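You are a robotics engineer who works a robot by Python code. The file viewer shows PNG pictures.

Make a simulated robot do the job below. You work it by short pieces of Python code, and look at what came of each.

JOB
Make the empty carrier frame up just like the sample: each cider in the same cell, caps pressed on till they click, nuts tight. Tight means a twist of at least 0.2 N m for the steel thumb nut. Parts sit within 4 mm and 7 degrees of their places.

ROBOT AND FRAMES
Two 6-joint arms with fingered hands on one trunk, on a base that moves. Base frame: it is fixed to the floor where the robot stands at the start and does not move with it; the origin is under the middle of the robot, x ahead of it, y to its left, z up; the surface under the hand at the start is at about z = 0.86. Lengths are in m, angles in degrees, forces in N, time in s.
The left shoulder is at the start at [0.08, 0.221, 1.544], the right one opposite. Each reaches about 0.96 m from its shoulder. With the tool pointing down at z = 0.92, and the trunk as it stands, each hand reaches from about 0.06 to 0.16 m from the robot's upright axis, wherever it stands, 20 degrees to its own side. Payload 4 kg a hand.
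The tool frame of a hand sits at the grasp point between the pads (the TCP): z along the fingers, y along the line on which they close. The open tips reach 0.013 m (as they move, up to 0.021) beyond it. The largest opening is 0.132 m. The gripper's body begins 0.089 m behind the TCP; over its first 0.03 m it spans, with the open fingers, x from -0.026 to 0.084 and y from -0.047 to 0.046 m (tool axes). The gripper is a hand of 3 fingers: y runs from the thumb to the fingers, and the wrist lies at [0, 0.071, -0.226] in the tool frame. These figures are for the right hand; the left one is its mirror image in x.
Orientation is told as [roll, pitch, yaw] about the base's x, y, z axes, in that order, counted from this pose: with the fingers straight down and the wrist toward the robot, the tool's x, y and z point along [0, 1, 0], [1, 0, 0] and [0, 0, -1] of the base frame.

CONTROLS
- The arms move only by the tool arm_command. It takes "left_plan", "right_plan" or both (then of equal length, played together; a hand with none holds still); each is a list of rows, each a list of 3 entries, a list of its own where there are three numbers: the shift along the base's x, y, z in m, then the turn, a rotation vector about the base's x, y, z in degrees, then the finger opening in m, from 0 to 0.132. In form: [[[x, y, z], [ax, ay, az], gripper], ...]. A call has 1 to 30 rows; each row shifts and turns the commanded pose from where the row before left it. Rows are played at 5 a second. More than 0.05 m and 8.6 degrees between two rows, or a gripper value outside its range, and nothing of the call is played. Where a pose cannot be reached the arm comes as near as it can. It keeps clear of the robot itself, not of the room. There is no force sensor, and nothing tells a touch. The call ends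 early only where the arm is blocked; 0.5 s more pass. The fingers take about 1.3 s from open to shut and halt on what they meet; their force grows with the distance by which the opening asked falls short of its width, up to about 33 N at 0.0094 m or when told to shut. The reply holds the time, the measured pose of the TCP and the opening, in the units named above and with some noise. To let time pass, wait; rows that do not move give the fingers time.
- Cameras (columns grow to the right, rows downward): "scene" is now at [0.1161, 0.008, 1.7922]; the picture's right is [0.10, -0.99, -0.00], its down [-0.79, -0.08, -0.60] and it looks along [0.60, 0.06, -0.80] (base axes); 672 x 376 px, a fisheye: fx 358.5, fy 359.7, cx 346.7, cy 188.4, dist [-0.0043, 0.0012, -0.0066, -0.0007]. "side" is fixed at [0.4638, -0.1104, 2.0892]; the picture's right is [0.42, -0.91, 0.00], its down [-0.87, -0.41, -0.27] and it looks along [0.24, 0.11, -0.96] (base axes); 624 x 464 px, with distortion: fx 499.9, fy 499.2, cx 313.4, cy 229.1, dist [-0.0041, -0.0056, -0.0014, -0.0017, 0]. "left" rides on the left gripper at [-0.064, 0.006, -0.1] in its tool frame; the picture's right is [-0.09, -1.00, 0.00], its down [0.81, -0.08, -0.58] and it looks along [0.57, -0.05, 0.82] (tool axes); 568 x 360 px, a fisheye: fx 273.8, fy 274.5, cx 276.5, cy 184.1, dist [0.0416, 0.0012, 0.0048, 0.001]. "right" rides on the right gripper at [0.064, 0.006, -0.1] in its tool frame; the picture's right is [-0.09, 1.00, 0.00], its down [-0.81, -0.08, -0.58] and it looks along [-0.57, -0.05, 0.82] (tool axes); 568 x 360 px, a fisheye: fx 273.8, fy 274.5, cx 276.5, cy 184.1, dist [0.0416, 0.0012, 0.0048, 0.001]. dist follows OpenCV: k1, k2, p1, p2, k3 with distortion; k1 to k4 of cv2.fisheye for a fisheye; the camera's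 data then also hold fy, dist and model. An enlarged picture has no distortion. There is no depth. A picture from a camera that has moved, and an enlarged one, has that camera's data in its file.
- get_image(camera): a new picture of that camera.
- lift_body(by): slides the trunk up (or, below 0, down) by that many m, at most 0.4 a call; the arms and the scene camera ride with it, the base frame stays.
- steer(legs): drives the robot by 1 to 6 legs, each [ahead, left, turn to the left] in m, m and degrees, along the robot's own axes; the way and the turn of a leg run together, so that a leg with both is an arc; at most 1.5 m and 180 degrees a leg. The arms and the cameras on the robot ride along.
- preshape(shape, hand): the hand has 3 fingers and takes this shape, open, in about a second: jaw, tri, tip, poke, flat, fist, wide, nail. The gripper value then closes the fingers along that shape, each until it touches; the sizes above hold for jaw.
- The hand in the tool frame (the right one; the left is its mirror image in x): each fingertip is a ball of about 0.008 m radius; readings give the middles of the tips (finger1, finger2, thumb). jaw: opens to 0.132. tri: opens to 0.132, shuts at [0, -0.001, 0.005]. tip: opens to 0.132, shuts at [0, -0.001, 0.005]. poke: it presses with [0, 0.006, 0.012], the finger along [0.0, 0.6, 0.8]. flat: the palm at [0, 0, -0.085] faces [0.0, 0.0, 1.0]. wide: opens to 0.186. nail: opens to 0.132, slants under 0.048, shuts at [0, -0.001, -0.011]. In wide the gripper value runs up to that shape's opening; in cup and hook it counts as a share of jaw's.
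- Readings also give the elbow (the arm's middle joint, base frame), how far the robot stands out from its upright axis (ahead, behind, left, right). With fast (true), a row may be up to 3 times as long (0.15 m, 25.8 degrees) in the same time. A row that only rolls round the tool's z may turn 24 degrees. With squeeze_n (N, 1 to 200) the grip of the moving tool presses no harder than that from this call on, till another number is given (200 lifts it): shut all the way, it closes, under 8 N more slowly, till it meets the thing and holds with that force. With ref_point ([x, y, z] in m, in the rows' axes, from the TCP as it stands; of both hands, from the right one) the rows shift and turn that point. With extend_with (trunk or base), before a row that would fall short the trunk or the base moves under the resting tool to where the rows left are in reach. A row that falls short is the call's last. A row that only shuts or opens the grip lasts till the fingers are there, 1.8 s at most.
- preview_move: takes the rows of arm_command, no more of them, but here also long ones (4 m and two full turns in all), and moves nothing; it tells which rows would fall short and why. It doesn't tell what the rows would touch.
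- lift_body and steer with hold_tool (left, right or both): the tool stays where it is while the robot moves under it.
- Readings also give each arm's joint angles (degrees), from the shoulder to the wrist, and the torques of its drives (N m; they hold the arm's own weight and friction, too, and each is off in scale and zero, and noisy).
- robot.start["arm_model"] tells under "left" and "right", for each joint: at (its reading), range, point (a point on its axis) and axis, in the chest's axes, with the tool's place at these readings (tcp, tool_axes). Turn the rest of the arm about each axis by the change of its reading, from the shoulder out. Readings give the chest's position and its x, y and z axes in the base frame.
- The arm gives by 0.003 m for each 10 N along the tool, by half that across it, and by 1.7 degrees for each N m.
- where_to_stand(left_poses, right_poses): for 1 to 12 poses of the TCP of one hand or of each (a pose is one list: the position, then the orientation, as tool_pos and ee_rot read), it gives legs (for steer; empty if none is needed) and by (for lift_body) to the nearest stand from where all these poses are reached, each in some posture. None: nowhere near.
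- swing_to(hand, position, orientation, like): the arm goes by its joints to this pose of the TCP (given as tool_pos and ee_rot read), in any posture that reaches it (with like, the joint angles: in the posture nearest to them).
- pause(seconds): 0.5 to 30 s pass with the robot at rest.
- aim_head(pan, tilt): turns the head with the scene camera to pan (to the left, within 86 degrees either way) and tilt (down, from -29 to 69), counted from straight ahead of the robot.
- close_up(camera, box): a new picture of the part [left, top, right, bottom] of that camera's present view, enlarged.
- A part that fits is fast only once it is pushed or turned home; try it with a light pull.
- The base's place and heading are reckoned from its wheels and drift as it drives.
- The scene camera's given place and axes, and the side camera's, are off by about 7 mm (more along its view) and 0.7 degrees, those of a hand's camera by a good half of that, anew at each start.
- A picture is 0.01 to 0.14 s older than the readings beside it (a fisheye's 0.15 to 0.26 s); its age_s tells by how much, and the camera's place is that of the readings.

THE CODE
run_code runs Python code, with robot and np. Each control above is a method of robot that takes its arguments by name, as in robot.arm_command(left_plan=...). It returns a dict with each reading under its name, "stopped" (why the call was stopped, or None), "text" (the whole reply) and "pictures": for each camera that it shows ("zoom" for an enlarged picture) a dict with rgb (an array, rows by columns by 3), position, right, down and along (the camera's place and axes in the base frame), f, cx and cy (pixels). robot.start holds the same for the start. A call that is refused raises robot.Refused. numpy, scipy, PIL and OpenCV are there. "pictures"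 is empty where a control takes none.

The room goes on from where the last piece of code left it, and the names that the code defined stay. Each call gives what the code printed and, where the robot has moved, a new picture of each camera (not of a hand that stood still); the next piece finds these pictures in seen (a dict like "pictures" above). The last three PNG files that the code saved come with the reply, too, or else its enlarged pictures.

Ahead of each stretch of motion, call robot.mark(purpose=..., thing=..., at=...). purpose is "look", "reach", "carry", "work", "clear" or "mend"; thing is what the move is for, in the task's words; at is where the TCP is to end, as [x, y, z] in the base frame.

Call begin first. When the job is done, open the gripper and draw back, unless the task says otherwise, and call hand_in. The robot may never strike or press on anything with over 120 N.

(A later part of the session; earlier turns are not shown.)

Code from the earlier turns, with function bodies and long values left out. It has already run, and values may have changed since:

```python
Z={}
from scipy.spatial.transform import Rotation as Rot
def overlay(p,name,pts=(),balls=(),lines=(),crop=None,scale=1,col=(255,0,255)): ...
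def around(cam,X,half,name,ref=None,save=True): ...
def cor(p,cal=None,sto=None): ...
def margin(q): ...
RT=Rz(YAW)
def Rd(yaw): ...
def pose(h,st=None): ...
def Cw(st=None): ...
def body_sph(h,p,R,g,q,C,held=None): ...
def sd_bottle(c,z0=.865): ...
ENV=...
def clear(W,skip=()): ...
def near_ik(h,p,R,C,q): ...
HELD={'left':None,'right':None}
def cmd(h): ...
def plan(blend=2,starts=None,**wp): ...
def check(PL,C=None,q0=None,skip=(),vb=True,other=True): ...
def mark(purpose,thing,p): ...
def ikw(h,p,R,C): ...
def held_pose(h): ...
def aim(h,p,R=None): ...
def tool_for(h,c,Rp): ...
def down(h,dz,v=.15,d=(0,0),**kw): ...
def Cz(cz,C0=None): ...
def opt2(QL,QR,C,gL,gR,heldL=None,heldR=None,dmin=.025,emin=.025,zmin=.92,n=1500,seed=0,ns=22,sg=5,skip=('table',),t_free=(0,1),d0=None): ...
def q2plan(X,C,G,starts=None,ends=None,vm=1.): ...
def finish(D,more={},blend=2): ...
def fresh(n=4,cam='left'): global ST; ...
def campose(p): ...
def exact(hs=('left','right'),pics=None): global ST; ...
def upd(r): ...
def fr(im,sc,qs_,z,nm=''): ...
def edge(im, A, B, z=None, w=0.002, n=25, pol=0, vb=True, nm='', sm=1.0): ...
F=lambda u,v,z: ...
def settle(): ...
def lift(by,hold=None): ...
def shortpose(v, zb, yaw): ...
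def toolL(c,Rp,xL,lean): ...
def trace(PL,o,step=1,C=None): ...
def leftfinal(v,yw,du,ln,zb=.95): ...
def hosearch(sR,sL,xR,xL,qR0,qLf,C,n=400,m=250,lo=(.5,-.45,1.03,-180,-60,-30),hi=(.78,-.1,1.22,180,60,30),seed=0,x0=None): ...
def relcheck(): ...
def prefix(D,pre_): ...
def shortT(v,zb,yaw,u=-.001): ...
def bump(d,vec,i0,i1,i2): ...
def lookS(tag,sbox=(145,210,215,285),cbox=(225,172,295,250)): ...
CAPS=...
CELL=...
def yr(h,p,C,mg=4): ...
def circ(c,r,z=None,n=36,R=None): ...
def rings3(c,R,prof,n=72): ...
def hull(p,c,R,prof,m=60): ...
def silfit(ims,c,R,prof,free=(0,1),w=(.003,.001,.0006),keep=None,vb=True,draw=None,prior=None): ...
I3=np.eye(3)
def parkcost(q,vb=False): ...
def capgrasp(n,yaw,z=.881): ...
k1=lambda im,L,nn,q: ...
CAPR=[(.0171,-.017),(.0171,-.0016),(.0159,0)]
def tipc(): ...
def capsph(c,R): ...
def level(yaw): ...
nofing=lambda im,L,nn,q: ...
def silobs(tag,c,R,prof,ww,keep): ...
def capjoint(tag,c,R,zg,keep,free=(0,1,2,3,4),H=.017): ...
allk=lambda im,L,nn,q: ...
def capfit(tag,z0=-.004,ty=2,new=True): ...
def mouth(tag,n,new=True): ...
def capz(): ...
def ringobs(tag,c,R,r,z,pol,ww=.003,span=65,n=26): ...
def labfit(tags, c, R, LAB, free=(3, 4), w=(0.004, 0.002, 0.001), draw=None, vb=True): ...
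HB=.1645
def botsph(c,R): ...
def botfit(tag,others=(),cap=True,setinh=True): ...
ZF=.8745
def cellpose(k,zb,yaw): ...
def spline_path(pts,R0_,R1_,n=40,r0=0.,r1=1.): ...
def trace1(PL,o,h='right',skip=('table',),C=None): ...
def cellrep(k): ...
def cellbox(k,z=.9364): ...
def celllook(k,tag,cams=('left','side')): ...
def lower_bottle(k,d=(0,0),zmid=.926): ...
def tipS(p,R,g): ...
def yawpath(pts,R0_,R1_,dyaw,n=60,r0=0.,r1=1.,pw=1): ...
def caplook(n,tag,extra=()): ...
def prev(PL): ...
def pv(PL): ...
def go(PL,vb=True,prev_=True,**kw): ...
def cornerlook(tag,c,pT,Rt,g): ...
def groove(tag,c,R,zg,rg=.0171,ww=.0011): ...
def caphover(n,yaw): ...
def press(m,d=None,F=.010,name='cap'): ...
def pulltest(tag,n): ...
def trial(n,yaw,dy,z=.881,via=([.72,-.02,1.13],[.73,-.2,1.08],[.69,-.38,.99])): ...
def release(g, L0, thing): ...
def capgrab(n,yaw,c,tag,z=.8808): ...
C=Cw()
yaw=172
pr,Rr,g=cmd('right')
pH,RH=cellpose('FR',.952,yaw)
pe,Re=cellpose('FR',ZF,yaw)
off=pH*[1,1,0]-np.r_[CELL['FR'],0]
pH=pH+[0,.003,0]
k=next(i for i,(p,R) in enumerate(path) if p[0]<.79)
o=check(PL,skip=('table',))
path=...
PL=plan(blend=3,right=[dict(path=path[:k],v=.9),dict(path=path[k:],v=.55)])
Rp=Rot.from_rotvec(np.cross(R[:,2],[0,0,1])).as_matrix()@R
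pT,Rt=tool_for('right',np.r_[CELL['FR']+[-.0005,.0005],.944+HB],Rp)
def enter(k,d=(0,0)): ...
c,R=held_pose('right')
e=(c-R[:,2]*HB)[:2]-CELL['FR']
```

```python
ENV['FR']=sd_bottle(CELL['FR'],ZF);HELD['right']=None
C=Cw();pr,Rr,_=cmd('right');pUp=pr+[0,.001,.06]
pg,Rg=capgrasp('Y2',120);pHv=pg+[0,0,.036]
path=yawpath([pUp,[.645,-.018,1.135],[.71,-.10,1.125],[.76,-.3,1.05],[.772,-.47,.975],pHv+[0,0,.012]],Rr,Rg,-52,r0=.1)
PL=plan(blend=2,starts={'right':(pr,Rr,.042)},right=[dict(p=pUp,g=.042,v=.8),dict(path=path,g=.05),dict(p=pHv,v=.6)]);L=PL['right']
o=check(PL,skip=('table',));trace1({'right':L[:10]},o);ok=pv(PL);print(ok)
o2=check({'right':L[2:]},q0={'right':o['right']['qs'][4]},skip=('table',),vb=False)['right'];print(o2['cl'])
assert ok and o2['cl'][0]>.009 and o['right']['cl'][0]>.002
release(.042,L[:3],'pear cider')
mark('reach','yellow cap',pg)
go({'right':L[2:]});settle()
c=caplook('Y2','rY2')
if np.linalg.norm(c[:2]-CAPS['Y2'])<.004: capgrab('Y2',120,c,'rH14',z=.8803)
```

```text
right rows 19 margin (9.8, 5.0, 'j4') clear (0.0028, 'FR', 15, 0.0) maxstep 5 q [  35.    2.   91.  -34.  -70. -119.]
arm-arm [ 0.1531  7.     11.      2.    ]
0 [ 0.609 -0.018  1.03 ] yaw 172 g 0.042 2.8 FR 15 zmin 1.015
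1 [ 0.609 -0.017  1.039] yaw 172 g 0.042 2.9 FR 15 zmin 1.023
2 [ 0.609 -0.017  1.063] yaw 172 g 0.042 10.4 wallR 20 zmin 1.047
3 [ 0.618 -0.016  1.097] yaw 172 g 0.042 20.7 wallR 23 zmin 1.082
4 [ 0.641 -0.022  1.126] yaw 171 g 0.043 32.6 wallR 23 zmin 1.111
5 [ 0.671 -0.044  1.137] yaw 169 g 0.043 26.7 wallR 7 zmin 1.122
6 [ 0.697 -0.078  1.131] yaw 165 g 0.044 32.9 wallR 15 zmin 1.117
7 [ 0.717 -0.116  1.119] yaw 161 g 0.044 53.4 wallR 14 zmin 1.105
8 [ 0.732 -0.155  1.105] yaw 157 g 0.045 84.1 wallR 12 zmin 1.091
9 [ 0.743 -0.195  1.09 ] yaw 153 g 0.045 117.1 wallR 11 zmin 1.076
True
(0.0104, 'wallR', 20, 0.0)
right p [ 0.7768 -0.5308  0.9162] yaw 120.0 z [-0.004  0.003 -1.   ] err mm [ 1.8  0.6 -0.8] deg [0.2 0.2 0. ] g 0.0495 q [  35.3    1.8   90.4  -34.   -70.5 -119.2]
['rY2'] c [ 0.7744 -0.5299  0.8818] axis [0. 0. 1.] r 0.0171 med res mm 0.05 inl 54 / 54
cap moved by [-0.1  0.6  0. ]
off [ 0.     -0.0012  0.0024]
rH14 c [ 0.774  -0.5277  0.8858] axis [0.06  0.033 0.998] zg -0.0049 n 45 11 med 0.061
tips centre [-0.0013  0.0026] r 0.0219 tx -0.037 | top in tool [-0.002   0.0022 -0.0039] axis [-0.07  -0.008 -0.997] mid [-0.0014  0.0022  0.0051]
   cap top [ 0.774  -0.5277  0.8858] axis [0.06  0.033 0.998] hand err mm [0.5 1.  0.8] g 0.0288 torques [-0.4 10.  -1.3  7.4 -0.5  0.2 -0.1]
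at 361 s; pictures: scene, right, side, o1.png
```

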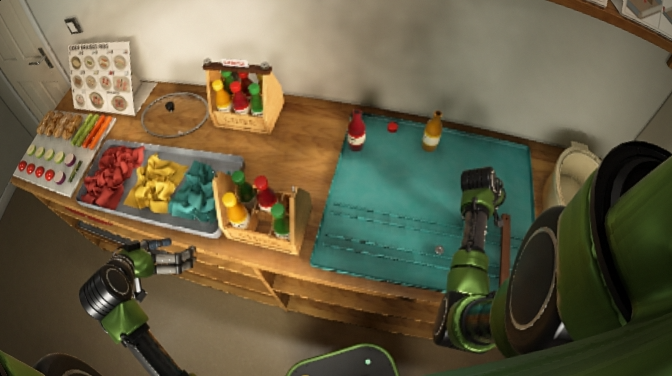

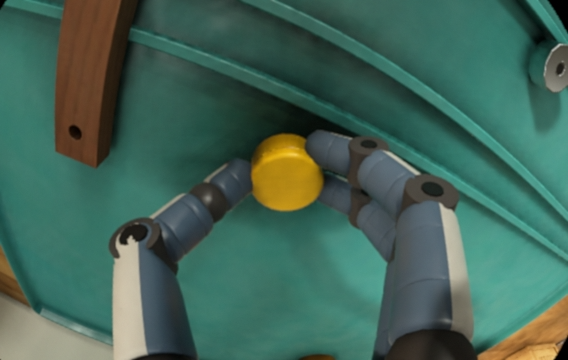

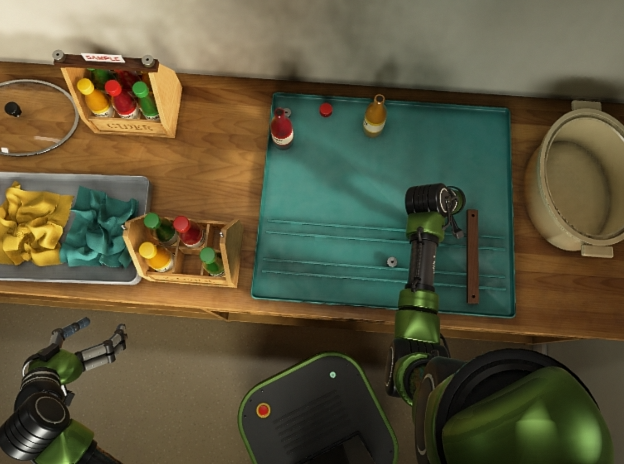

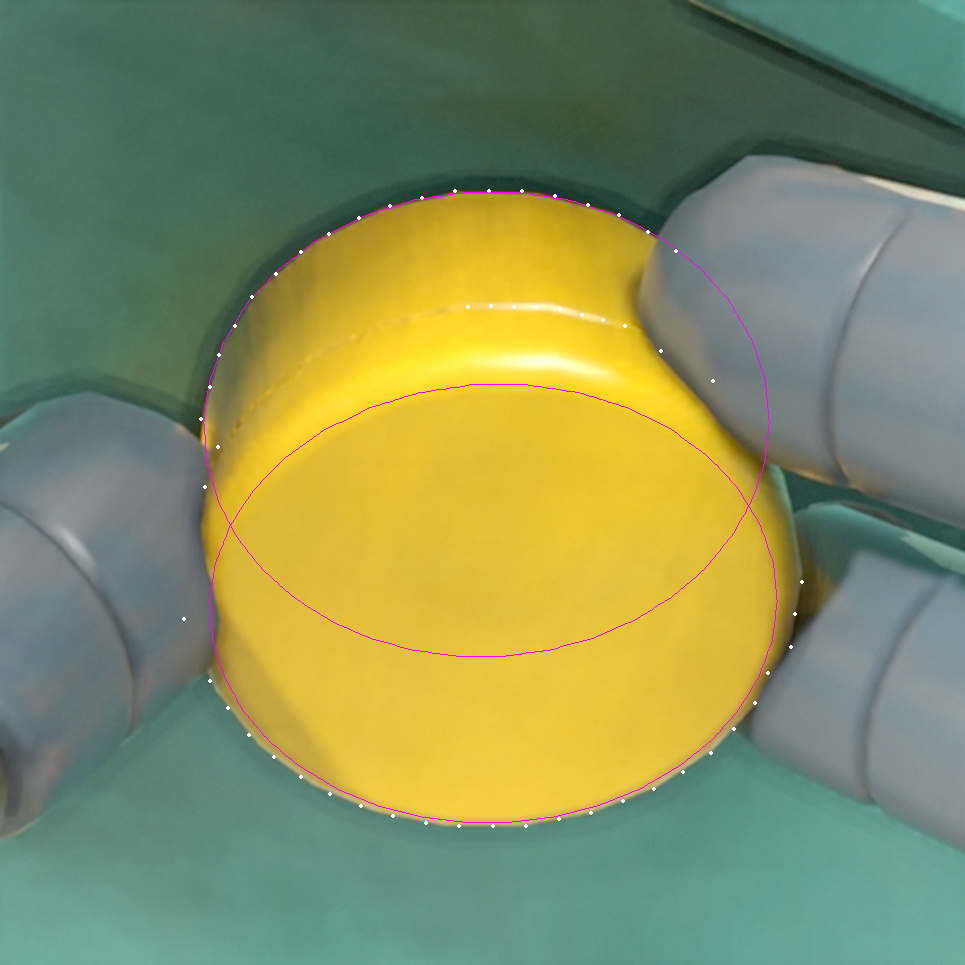

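```python
pr,Rr,g=cmd('right');pH,RH=caphover('bY2',150)
PL=plan(blend=2,right=[dict(p=pr+[0,0,.02],v=.5),dict(path=yawpath([pr+[0,0,.02],[.83,-.49,.99],[.905,-.44,1.065],[.98,-.39,1.087],pH],Rr,RH,30))])
o=check(PL,skip=('table',));ok=pv({'right':PL['right']+[(pH-[0,0,.072],RH,0)]});print(ok,near_ik('right',pH-[0,0,.07],RH,C,o['right']['q']))
assert ok and o['right']['cl'][0]>.015
mark('carry','yellow cap',pH-[0,0,.057])
go(PL,prev_=False);settle()
capfit('rH15');m=mouth('rM5','bY2')
```

```text
right rows 11 margin (33.6, 10.0, 'j5') clear (0.0382, 'bY2', 34, 11.0) maxstep 9 q [  22.   38.   65.  -23.  -69. -138.]
arm-arm [ 0.3003 34.     42.      1.    ]
True [  22.1507   37.8229   53.1507  -25.1842  -58.2806 -132.9882]
right p [ 1.0172 -0.3702  1.0853] yaw 150.0 z [ 0.037  0.058 -0.998] err mm [1.2 0.1 2.1] deg [ 0.1  0.2 -0. ] g 0.0283 q [  22.1   38.2   64.9  -22.8  -69.4 -138.2]
rH15 c [ 1.0179 -0.3671  1.0887] axis [-0.028  0.017  0.999] zg -0.0049 n 48 23 med 0.075
tips centre [-0.0021  0.0021] r 0.0214 tx -0.021 | top in tool [-0.0026  0.0022 -0.0042] axis [-0.072  0.028 -0.997] mid [-0.0019  0.002   0.0048]
['rM5'] c [ 1.0156 -0.3677  1.0252] axis [0. 0. 1.] r 0.0088 med res mm 0.03 inl 60 / 60
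mouth [ 1.0156 -0.3677  1.0252] vs stored mm [0.6 0.  0. ] | cap bottom - mouth mm [ 2.8  0.3 46.5] cap axis [-0.028  0.017  0.999]
at 364 s; pictures: scene, right, side, o1.png, o2.png
```

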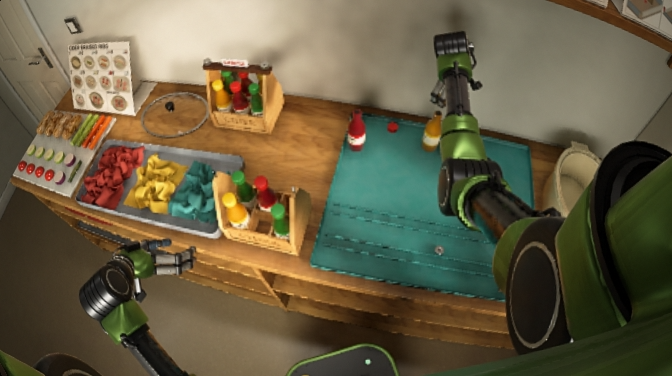

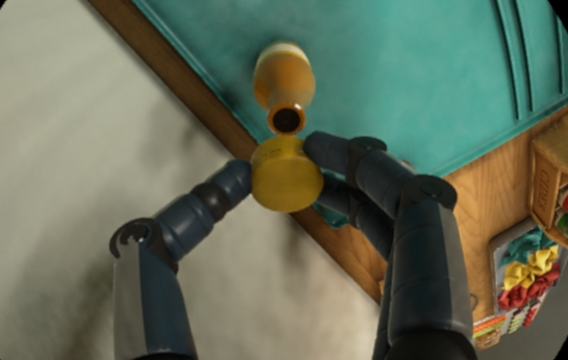

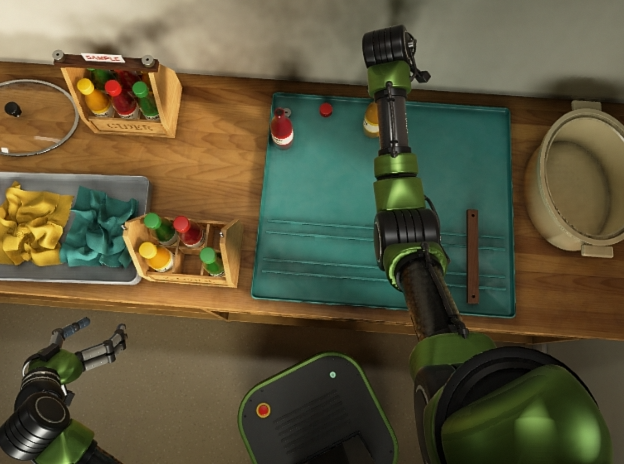

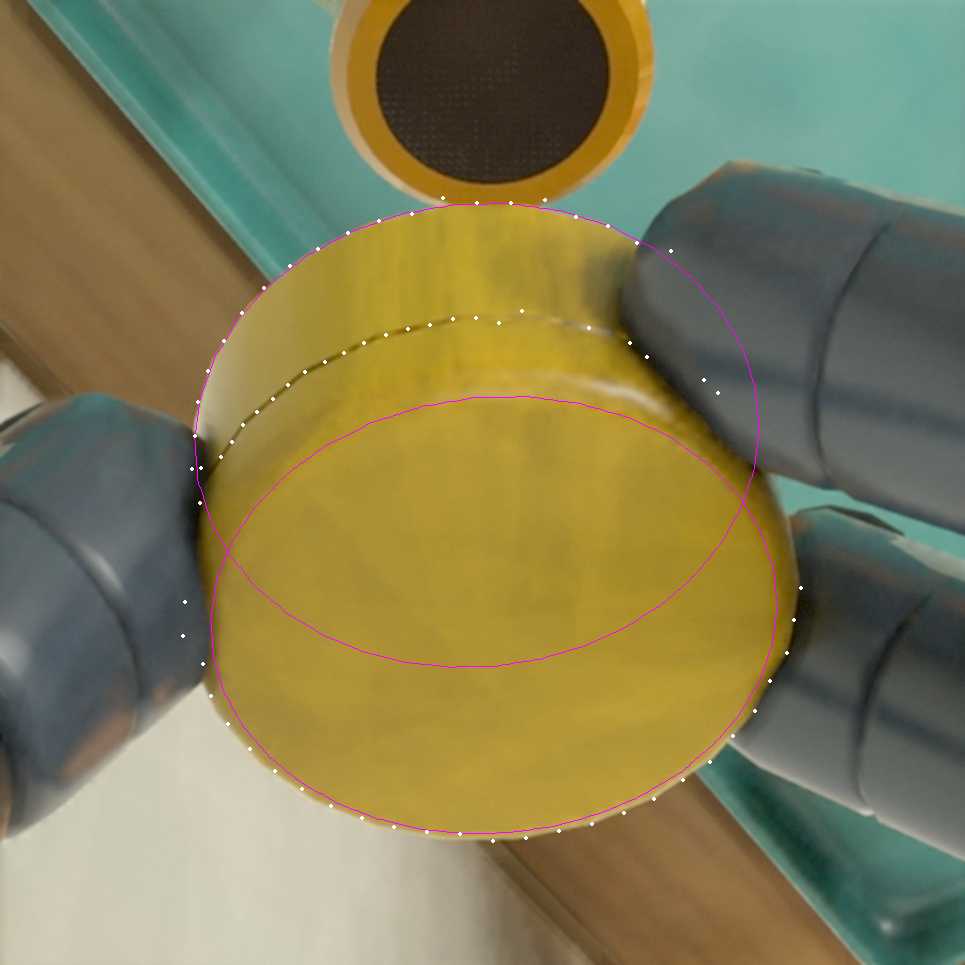

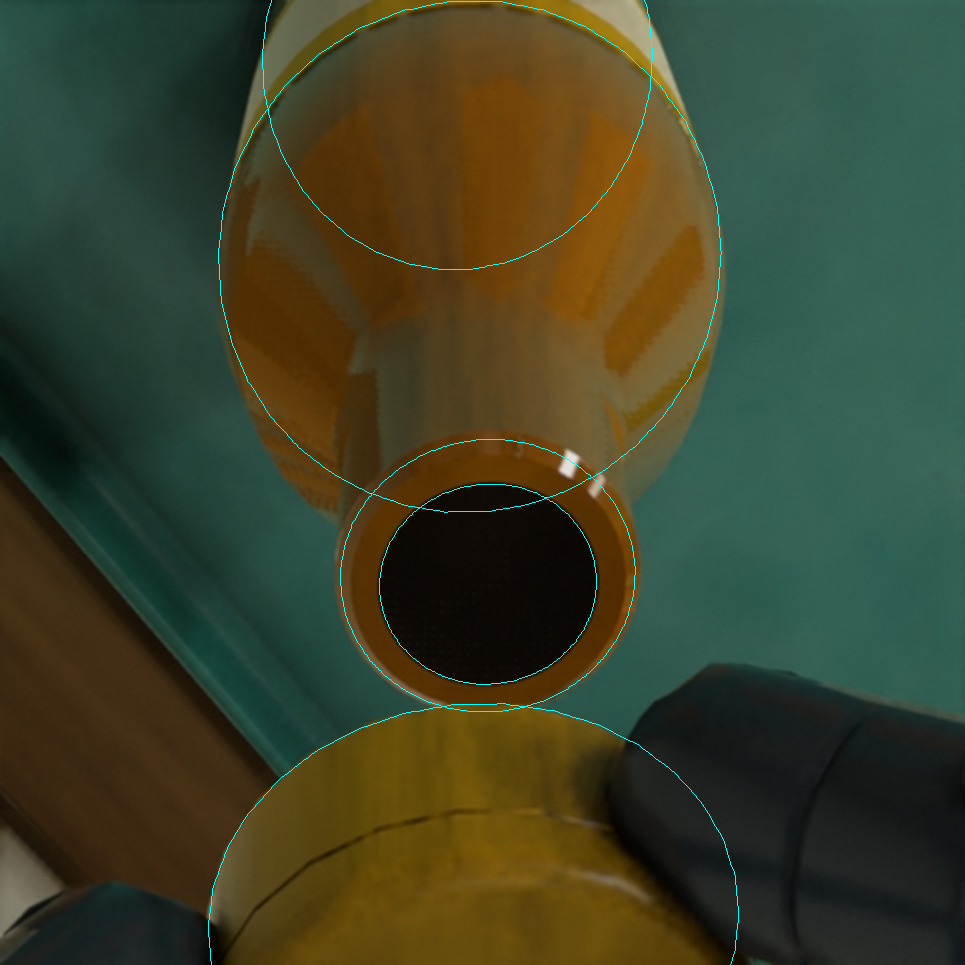

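```python
def press(m,k=.85,F=.011,name='cap',d=(0,0)):
    c,R=held_pose('right');b=c-R[:,2]*.017;Rp=Rot.from_rotvec(np.cross(R[:,2],[0,0,1])).as_matrix()@R
    xy_=b[:2]+(m-b)[:2]*k+d;pT,Rt=tool_for('right',np.r_[xy_,1.031],Rp);a=aim('right',pT,Rt)
    mark('work',name,pT)
    go(plan(blend=1,right=[dict(p=a['p']+[0,0,.016],R=a['R'],v=.45),dict(p=a['p'],v=.15)]),vb=False,prev_=False);capz()
    c,R=held_pose('right')
    if c[2]>1.0345 or np.linalg.norm(c[:2]-m[:2])>.004: print('not entering');return False
    down('right',.002+F,v=.1,vb=False,prev_=False);capz();return True
if press(m,name='yellow cap'):
    pulltest('B9','bY2')
```

```text
cap top [ 1.015  -0.3684  1.0304] axis [-0.001  0.004  1.   ] hand err mm [ 1.7 -0.6  0.6] g 0.0282 torques [ 0.2 20.4 -1.3  7.2 -0.4  0.5 -0.2]
   cap top [ 1.0149 -0.3662  1.0278] axis [-0.009  0.004  1.   ] hand err mm [ 1.6  1.6 10.9] g 0.0292 torques [-0.3 10.4 -1.   1.2  0.2  0.3 -0.1]
   cap top [ 1.0161 -0.3671  1.0392] axis [0.001 0.003 1.   ] hand err mm [ 2.7  0.7 -1.6] g 0.0288 torques [-0.4 23.2 -0.9  9.3 -0.5  0.8 -0.2]
rB9c c [ 1.0155 -0.3668  1.0399] axis [-0.017  0.028  0.999] zg -0.0049 n 49 25 med 0.064
tips centre [-0.0021  0.0025] r 0.0217 tx -0.073 | top in tool [-0.0026  0.0028 -0.0049] axis [-0.084  0.055 -0.995] mid [-0.0019  0.0023  0.004 ]
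['rB9'] top [ 1.0155 -0.3668  1.0399] axis [-0.0159  0.0332  0.9993] bottom [ 1.0181 -0.3722  0.8755] LAB [ 0.0275 -0.0882 -0.1219] n [52] med 0.13
['scB9'] top [ 1.0146 -0.3664  1.0399] axis [-0.0159  0.0332  0.9993] bottom [ 1.0173 -0.3718  0.8755] LAB [ 0.0275 -0.0895 -0.1241] n [50] med 0.10
in tool [-0.0026  0.0028 -0.0049] [-0.0895  0.0569 -0.9944]
['cB9h', 'rB9'] top [ 1.0159 -0.3662  1.0385] axis [-0.0159  0.0332  0.9993] bottom [ 1.0185 -0.3717  0.8741] LAB [ 0.0275 -0.0895 -0.1241] n [50, 52] med 0.12
at 369 s; pictures: scene, right, side, o1.png, o2.png
```

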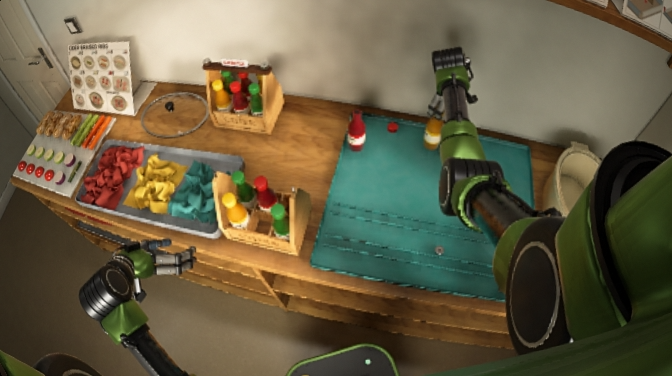

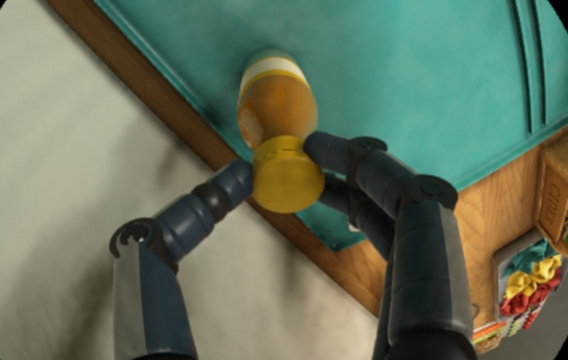

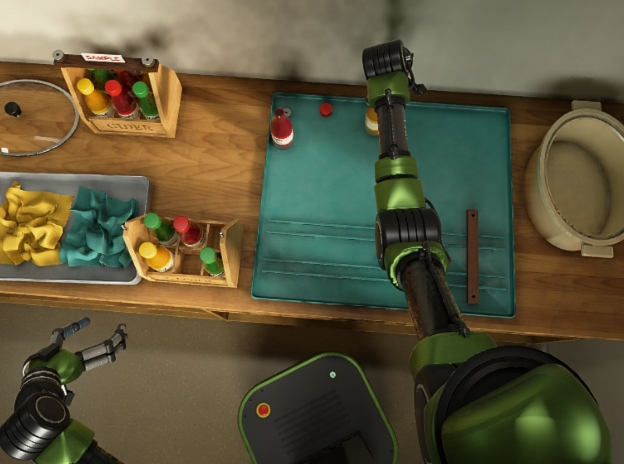

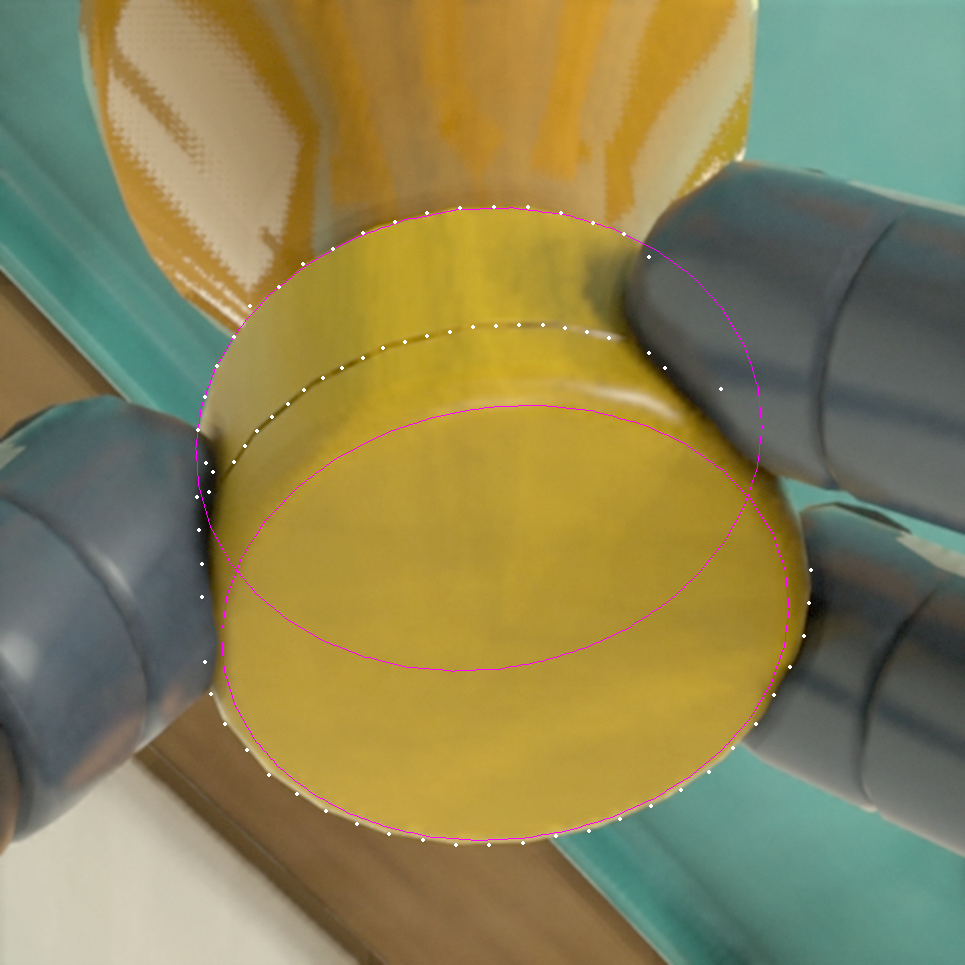

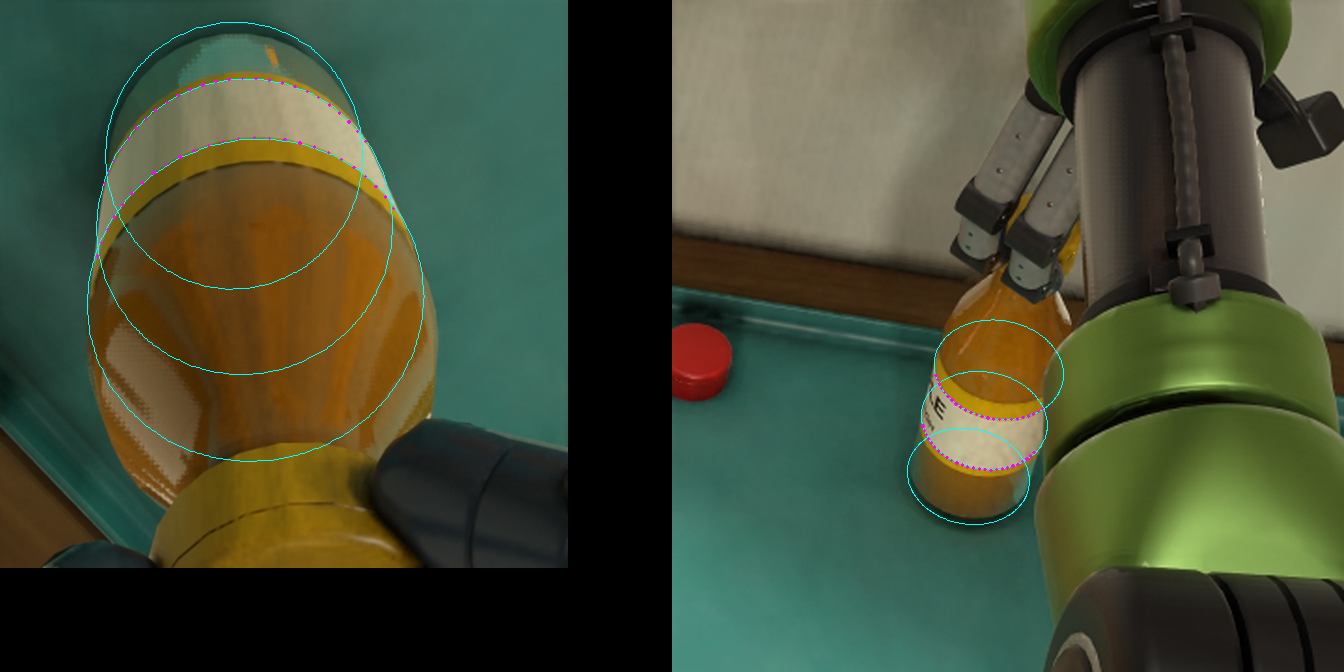

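```python
ENV.pop('bY2',None)
for yaw in(155,160,165,170,175,180):
    pe,Re=cellpose('BR',ZF,yaw);s=[q for q in ikw('right',pe,Re,C) if q[4]<0];ph,Rh=cellpose('BR',.952,yaw);s2=[q for q in ikw('right',ph,Rh,C) if q[4]<0]
    print(yaw,round(margin(s[0]),1),round(margin(s2[0]),1),[clear(body_sph('right',pe-[0,0,.002],Re,g,s[0],C),('table',)) for g in(.027,.04)])
yaw=162
pr,Rr,g=cmd('right');pH,RH=cellpose('BR',.952,yaw);pe,Re=cellpose('BR',ZF,yaw);off=pH*[1,1,0]-np.r_[CELL['BR'],0];pH=pH+[0,.0025,0]
path=yawpath([pr,pr+[-.02,.012,.042],[.92,-.28,1.11],[.83,-.14,1.122],off+[.77,-.04,1.122],off+[.725,-.013,1.119],pH],Rr,RH,12,r1=.7,n=100)
k=next(i for i,(p,R) in enumerate(path) if p[0]<.79)
PL=plan(blend=3,right=[dict(path=path[:k],v=.9),dict(path=path[k:],v=.55)])
o=check(PL,skip=('table',));trace1(PL,o);print(pv(PL))
```

```text
155 19.6 10.1 [(0.007493107557504588, 'FR', 5), (0.003105288047347452, 'FR', 5)]
160 22.3 12.6 [(0.007965461299296274, 'FR', 5), (0.0032693639102563694, 'FR', 5)]
165 24.9 15.1 [(0.00889982746172323, 'FR', 5), (0.004045016322908122, 'FR', 5)]
170 27.4 17.4 [(0.007037431569989556, 'wallR', 3), (0.005388840311017313, 'FR', 5)]
175 29.9 19.6 [(0.003494475786365943, 'wallR', 3), (0.003805107960623614, 'wallR', 3)]
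180 32.2 21.7 [(6.213184082111585e-05, 'wallR', 3), (5.6008543948925585e-05, 'wallR', 3)]
right rows 19 margin (13.3, 19.0, 'j4') clear (0.0047, 'wallR', 54, 19.0) maxstep 8 q [ -27.   22.   97.  -35. -102. -115.]
arm-arm [ 0.2196  7.     11.     19.    ]
0 [ 1.014 -0.371  1.036] yaw 150 g 0.000 78.6 wall 19 zmin 0.875
1 [ 1.011 -0.369  1.043] yaw 150 g 0.000 81.1 wall 19 zmin 0.881
2 [ 1.002 -0.363  1.058] yaw 151 g 0.000 89.9 wall 19 zmin 0.897
3 [ 0.985 -0.349  1.079] yaw 152 g 0.000 88.1 shelf 28 zmin 0.917
4 [ 0.961 -0.326  1.097] yaw 153 g 0.000 78.4 shelf 28 zmin 0.935
5 [ 0.935 -0.297  1.106] yaw 154 g 0.000 83.2 shelf 28 zmin 0.945
6 [ 0.91  -0.266  1.111] yaw 156 g 0.000 85.0 bR2 45 zmin 0.950
7 [ 0.887 -0.234  1.115] yaw 157 g 0.000 68.4 bR2 44 zmin 0.954
8 [ 0.865 -0.2    1.118] yaw 158 g 0.000 60.6 bR2 42 zmin 0.957
9 [ 0.845 -0.166  1.121] yaw 159 g 0.000 66.2 bR2 40 zmin 0.959
10 [ 0.825 -0.13   1.122] yaw 161 g 0.000 81.7 bR2 40 zmin 0.961
11 [ 0.807 -0.097  1.122] yaw 161 g 0.000 76.4 wallR 48 zmin 0.961
12 [ 0.789 -0.068  1.122] yaw 162 g 0.000 53.8 wallR 50 zmin 0.961
13 [ 0.772 -0.046  1.122] yaw 162 g 0.000 37.1 wallR 50 zmin 0.961
14 [ 0.753 -0.031  1.121] yaw 162 g 0.000 23.4 wallR 52 zmin 0.960
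15 [ 0.732 -0.02   1.119] yaw 162 g 0.000 11.2 wallR 52 zmin 0.958
16 [ 0.709 -0.016  1.116] yaw 162 g 0.000 5.3 wallR 34 zmin 0.955
17 [ 0.69  -0.015  1.114] yaw 162 g 0.000 5.6 wallR 54 zmin 0.953
18 [ 0.678 -0.015  1.112] yaw 162 g 0.000 5.1 wallR 54 zmin 0.951
19 [ 0.674 -0.015  1.111] yaw 162 g 0.000 4.7 wallR 54 zmin 0.950
True
at 369 s; pictures: scene, side
```

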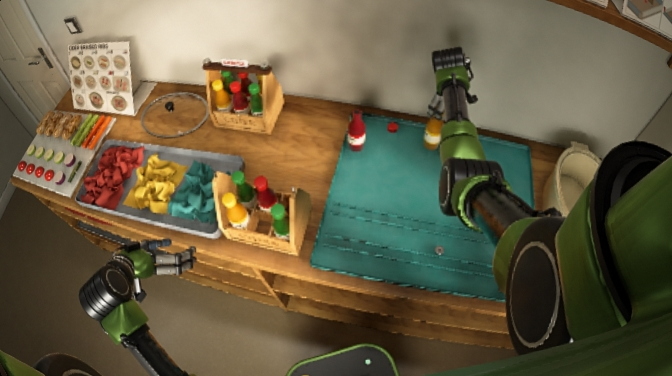

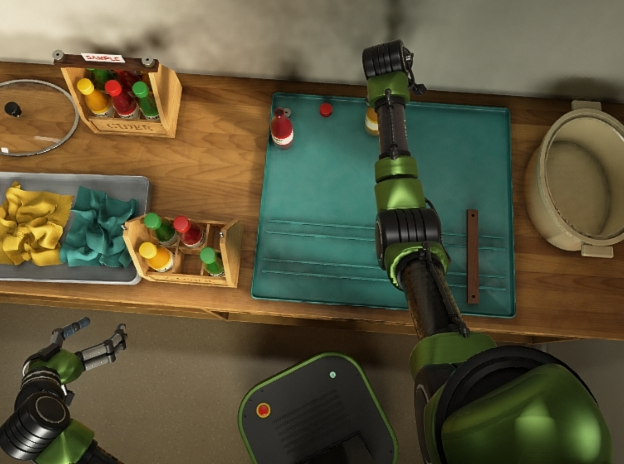

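```python
yaw=165
pH,RH=cellpose('BR',.952,yaw);pe,Re=cellpose('BR',ZF,yaw);off=pH*[1,1,0]-np.r_[CELL['BR'],0];pH=pH+[0,.003,0]
path=yawpath([pr,pr+[-.02,.012,.042],[.92,-.28,1.11],[.83,-.135,1.122],off+[.775,-.034,1.122],off+[.728,-.010,1.119],pH],Rr,RH,15,r1=.7,n=100)
k=next(i for i,(p,R) in enumerate(path) if p[0]<.79)
PL=plan(blend=3,right=[dict(path=path[:k],v=.9),dict(path=path[k:],v=.55)])
o=check(PL,skip=('table',))
mark('carry','apple cider',pe)
go(PL);settle();botfit('B10',('scene',));cellrep('BR');celllook('BR','C8')
```

```text
right rows 19 margin (14.8, 19.0, 'j4') clear (0.0052, 'wallR', 54, 19.0) maxstep 8 q [ -27.   22.   97.  -34. -100. -117.]
arm-arm [ 0.2194  7.     11.     19.    ]
right p [ 0.6753 -0.0119  1.112 ] yaw 165.0 z [-0.032  0.102 -0.994] err mm [1.2 3.  0.8] deg [ 0.  0. -0.] g 0.0287 q [ -27.3   22.3   96.7  -34.1 -100.  -116.8]
rB10c c [ 0.6727 -0.0097  1.1188] axis [ 0.004 -0.003  1.   ] zg -0.0049 n 47 21 med 0.070
tips centre [-0.0021  0.0025] r 0.0217 tx -0.073 | top in tool [-0.0029  0.0028 -0.005 ] axis [-0.089  0.052 -0.995] mid [-0.0021  0.0023  0.0039]
['rB10'] top [ 0.6727 -0.0097  1.1188] axis [-0.0041  0.0002  1.    ] bottom [ 0.6734 -0.0098  0.9543] LAB [ 0.0275 -0.0882 -0.1219] n [35] med 0.16
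['scB10'] top [ 0.6745 -0.0091  1.1188] axis [-0.0041  0.0002  1.    ] bottom [ 0.6752 -0.0091  0.9543] LAB [ 0.0275 -0.0895 -0.1241] n [33] med 0.09
in tool [-0.0029  0.0028 -0.005 ] [-0.0894  0.0609 -0.9941]
bottom - cell mm [1.2 5.3] zb 0.9543 tilt deg [-0.24  0.01] hand err [0.4 2.2 2.2]
at 374 s; pictures: scene, right, side, o1.png, o2.png, o3.png
```

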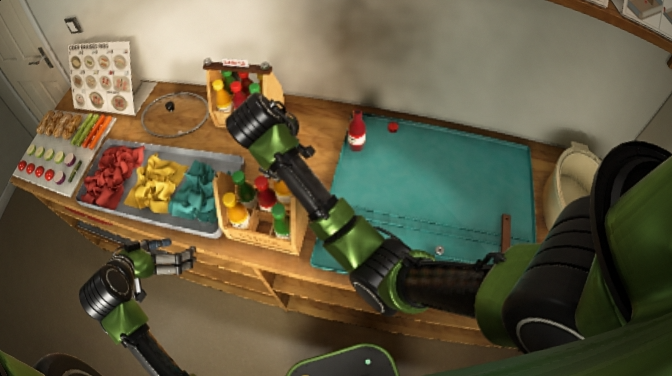

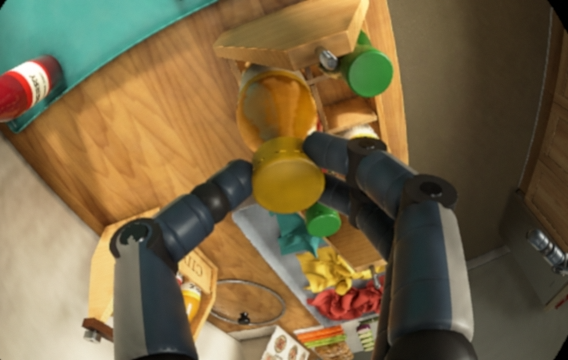

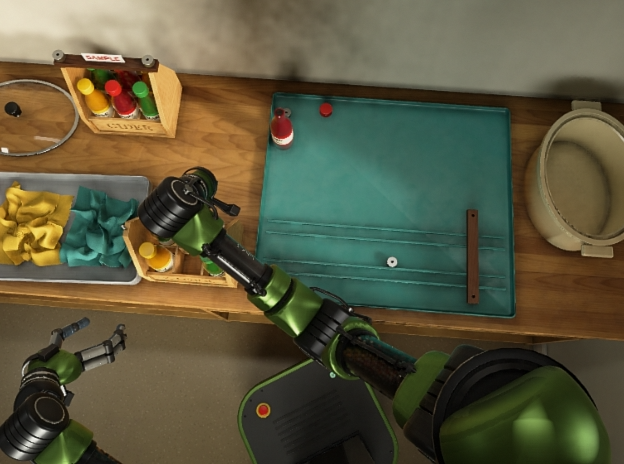

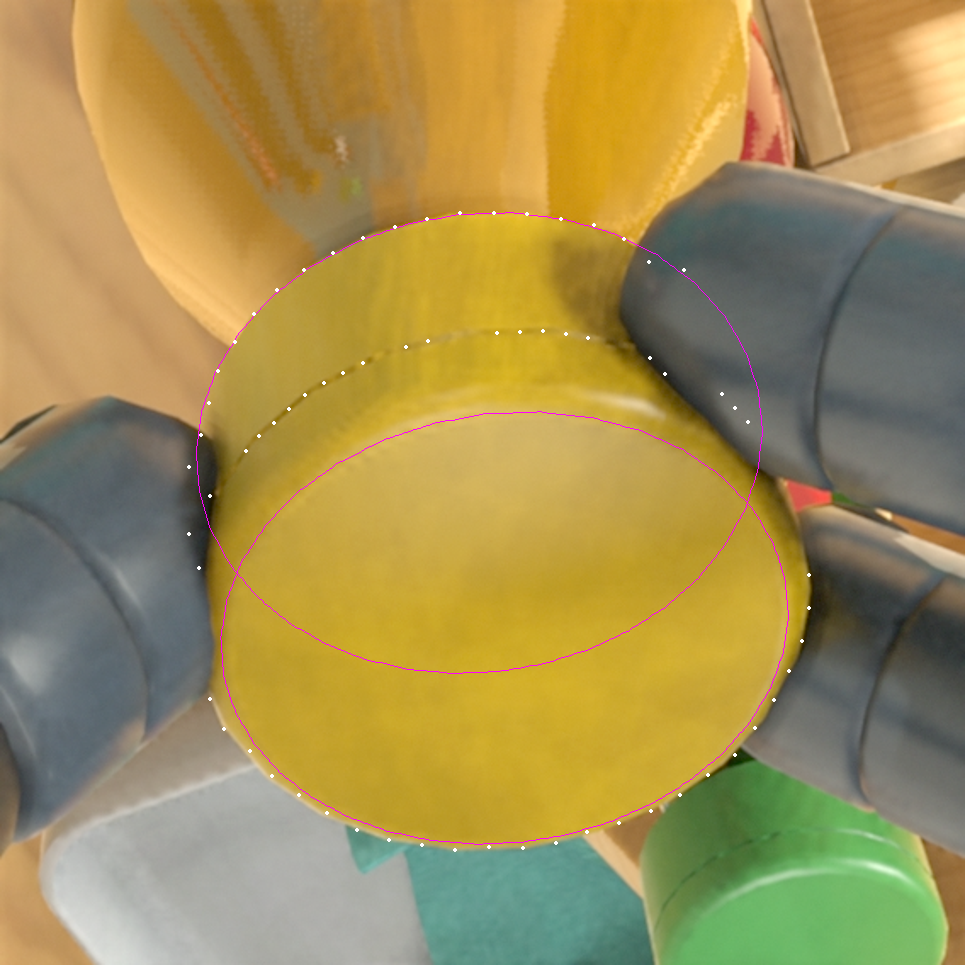

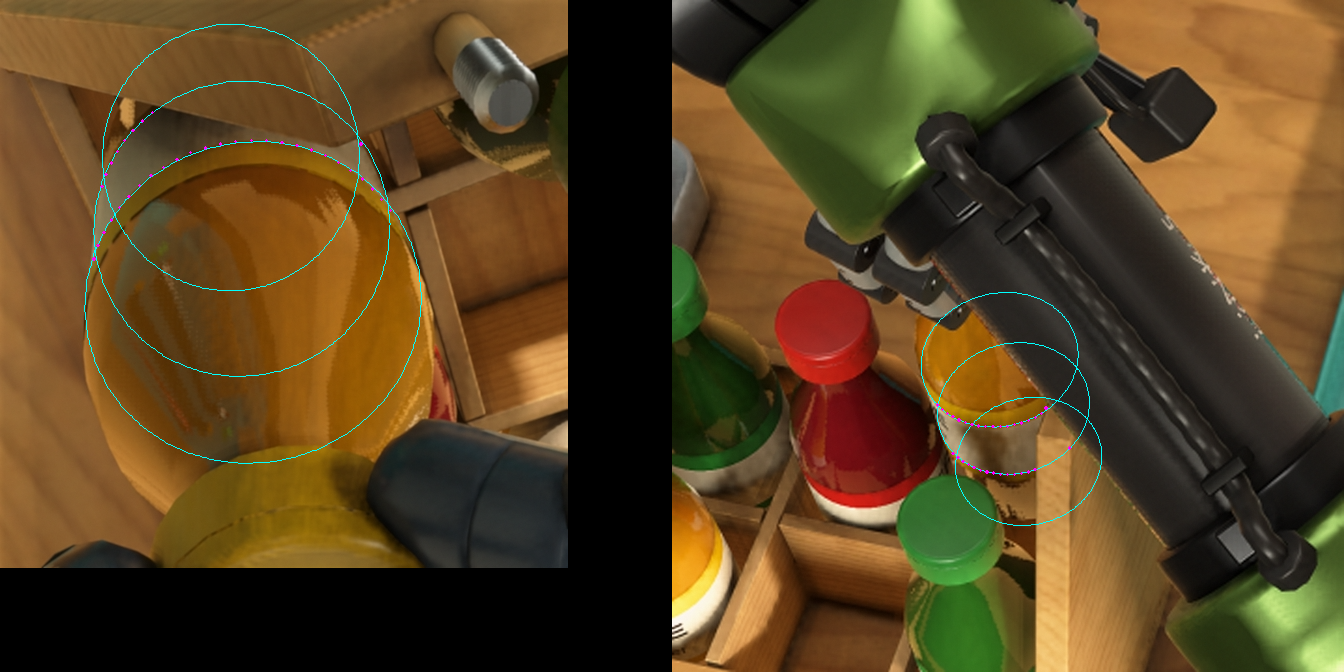

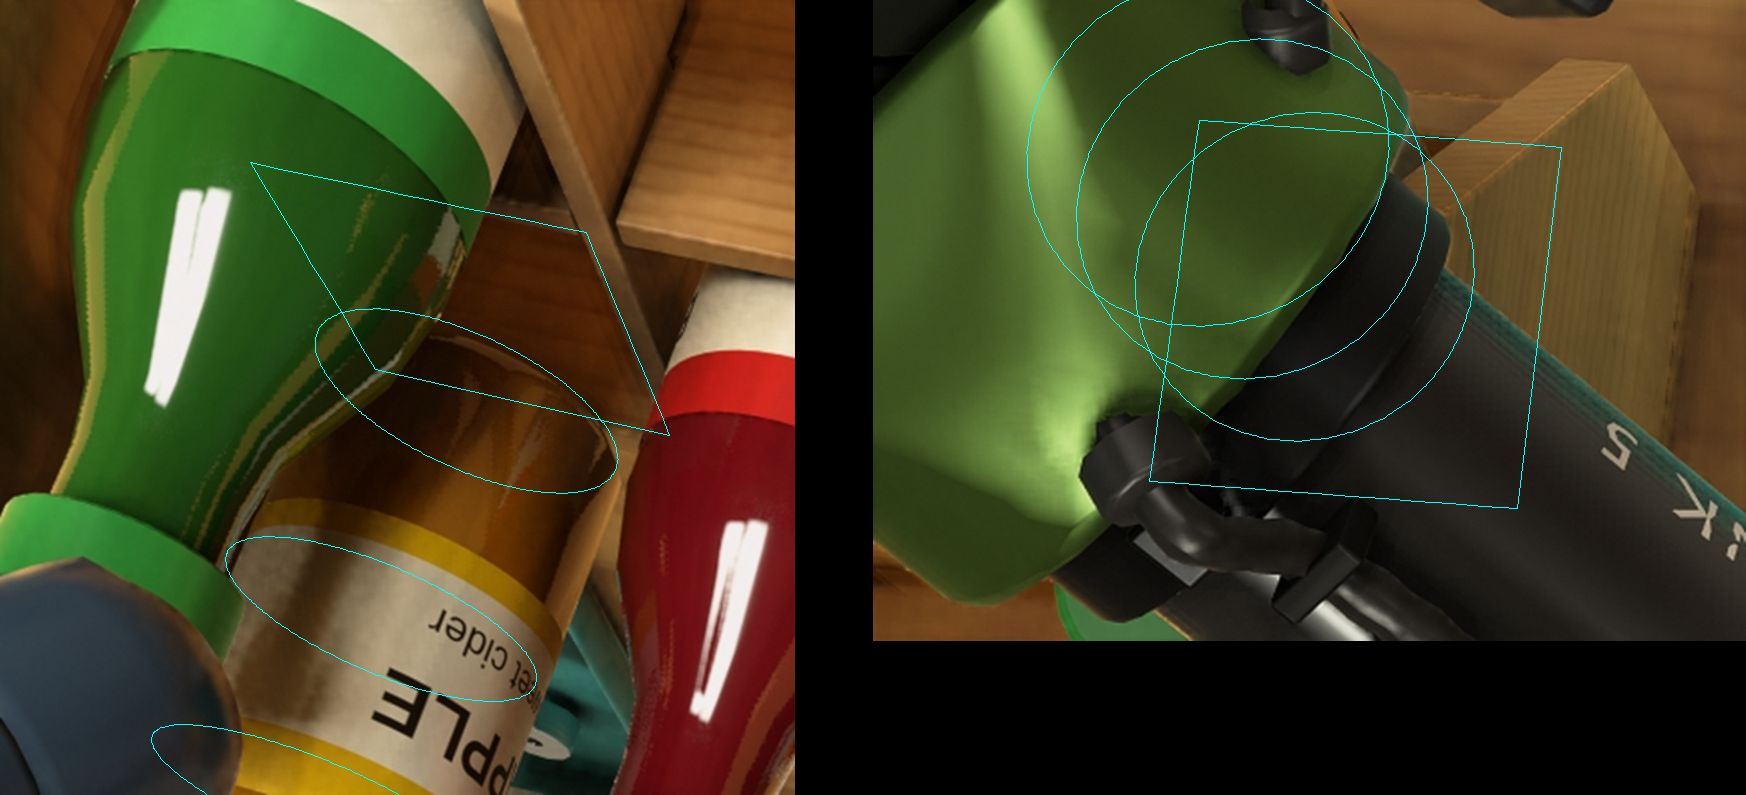

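```python
def centre_enter(k,d=(-.0005,.0003)):
    c,R=held_pose('right');Rp=Rot.from_rotvec(np.cross(R[:,2],[0,0,1])).as_matrix()@R
    pT,Rt=tool_for('right',np.r_[CELL[k]+d,.944+HB],Rp)
    go(plan(blend=1,right=[dict(**aim('right',pT,Rt),v=.2,n=1.5)]),vb=False);cellrep(k)
    c,R=held_pose('right');e=(c-R[:,2]*HB)[:2]-CELL[k]
    return np.abs(e).max()<.0028 and enter(k,d=-e*.5)
print(centre_enter('BR'))
for cz in(1.42,1.39,1.36,1.33,1.30):
    out=[]
    for n,z in(('R1',.8805),('nut2',.878)):
        for yaw in(165,175,183,190):
            s=[q for q in ikw('right',np.r_[CAPS[n],z],Rd(yaw),Cz(cz)) if q[4]<0]
            out.append((yaw,round(s[0][2]),round(margin(s[0]))) if s else None)
    print(cz,out)
around('side',RT@np.r_[1.04,-.19,.87],36,'sR1',save=False);P=cor(Z['sR1']);q=dict(P);q['rgb']=np.clip((P['rgb']/255.)**.6*330,0,255).astype('uint8')
c=silfit(['sR1'],np.r_[CAPS['R1'],.8818],I3,CAPR)[0]
overlay(q,'o1',lines=[[RT@np.array([a,b,.8765]) for b in(-.28,-.09)] for a in(1.09,1.10)]+[circ(c,.0171,.865)],scale=1.6,col=(255,255,0))
```

```text
bottom - cell mm [ 1.3 -1.5] zb 0.9414 tilt deg [-0.2  -0.01] hand err [ 1.6  0.3 -0.4]
bottom - cell mm [0.8 0.1] zb 0.9266 tilt deg [-0.23 -0.04] hand err [1.7 1.  0.2]
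bottom - cell mm [-0.9 -0.5] zb 0.8745 tilt deg [ 0.18 -0.03] hand err [1.7 0.5 3.2]
True
1.42 [None, None, None, None, None, None, None, None]
1.39 [None, None, None, None, None, None, None, None]
1.36 [None, (175, 26, 24), (183, 29, 11), (190, 31, 1), None, None, None, None]
1.33 [(165, 31, 29), (175, 36, 21), (183, 38, 10), (190, 39, 0), None, None, None, (190, 18, 14)]
1.3 [(165, 38, 31), (175, 42, 19), (183, 44, 8), (190, 44, -1), None, (175, 22, 20), (183, 28, 21), (190, 31, 11)]
['sR1'] c [ 1.0582 -0.2403  0.8818] axis [0. 0. 1.] r 0.0171 med res mm 0.13 inl 50 / 59
at 378 s; pictures: scene, right, side, o1.png
```

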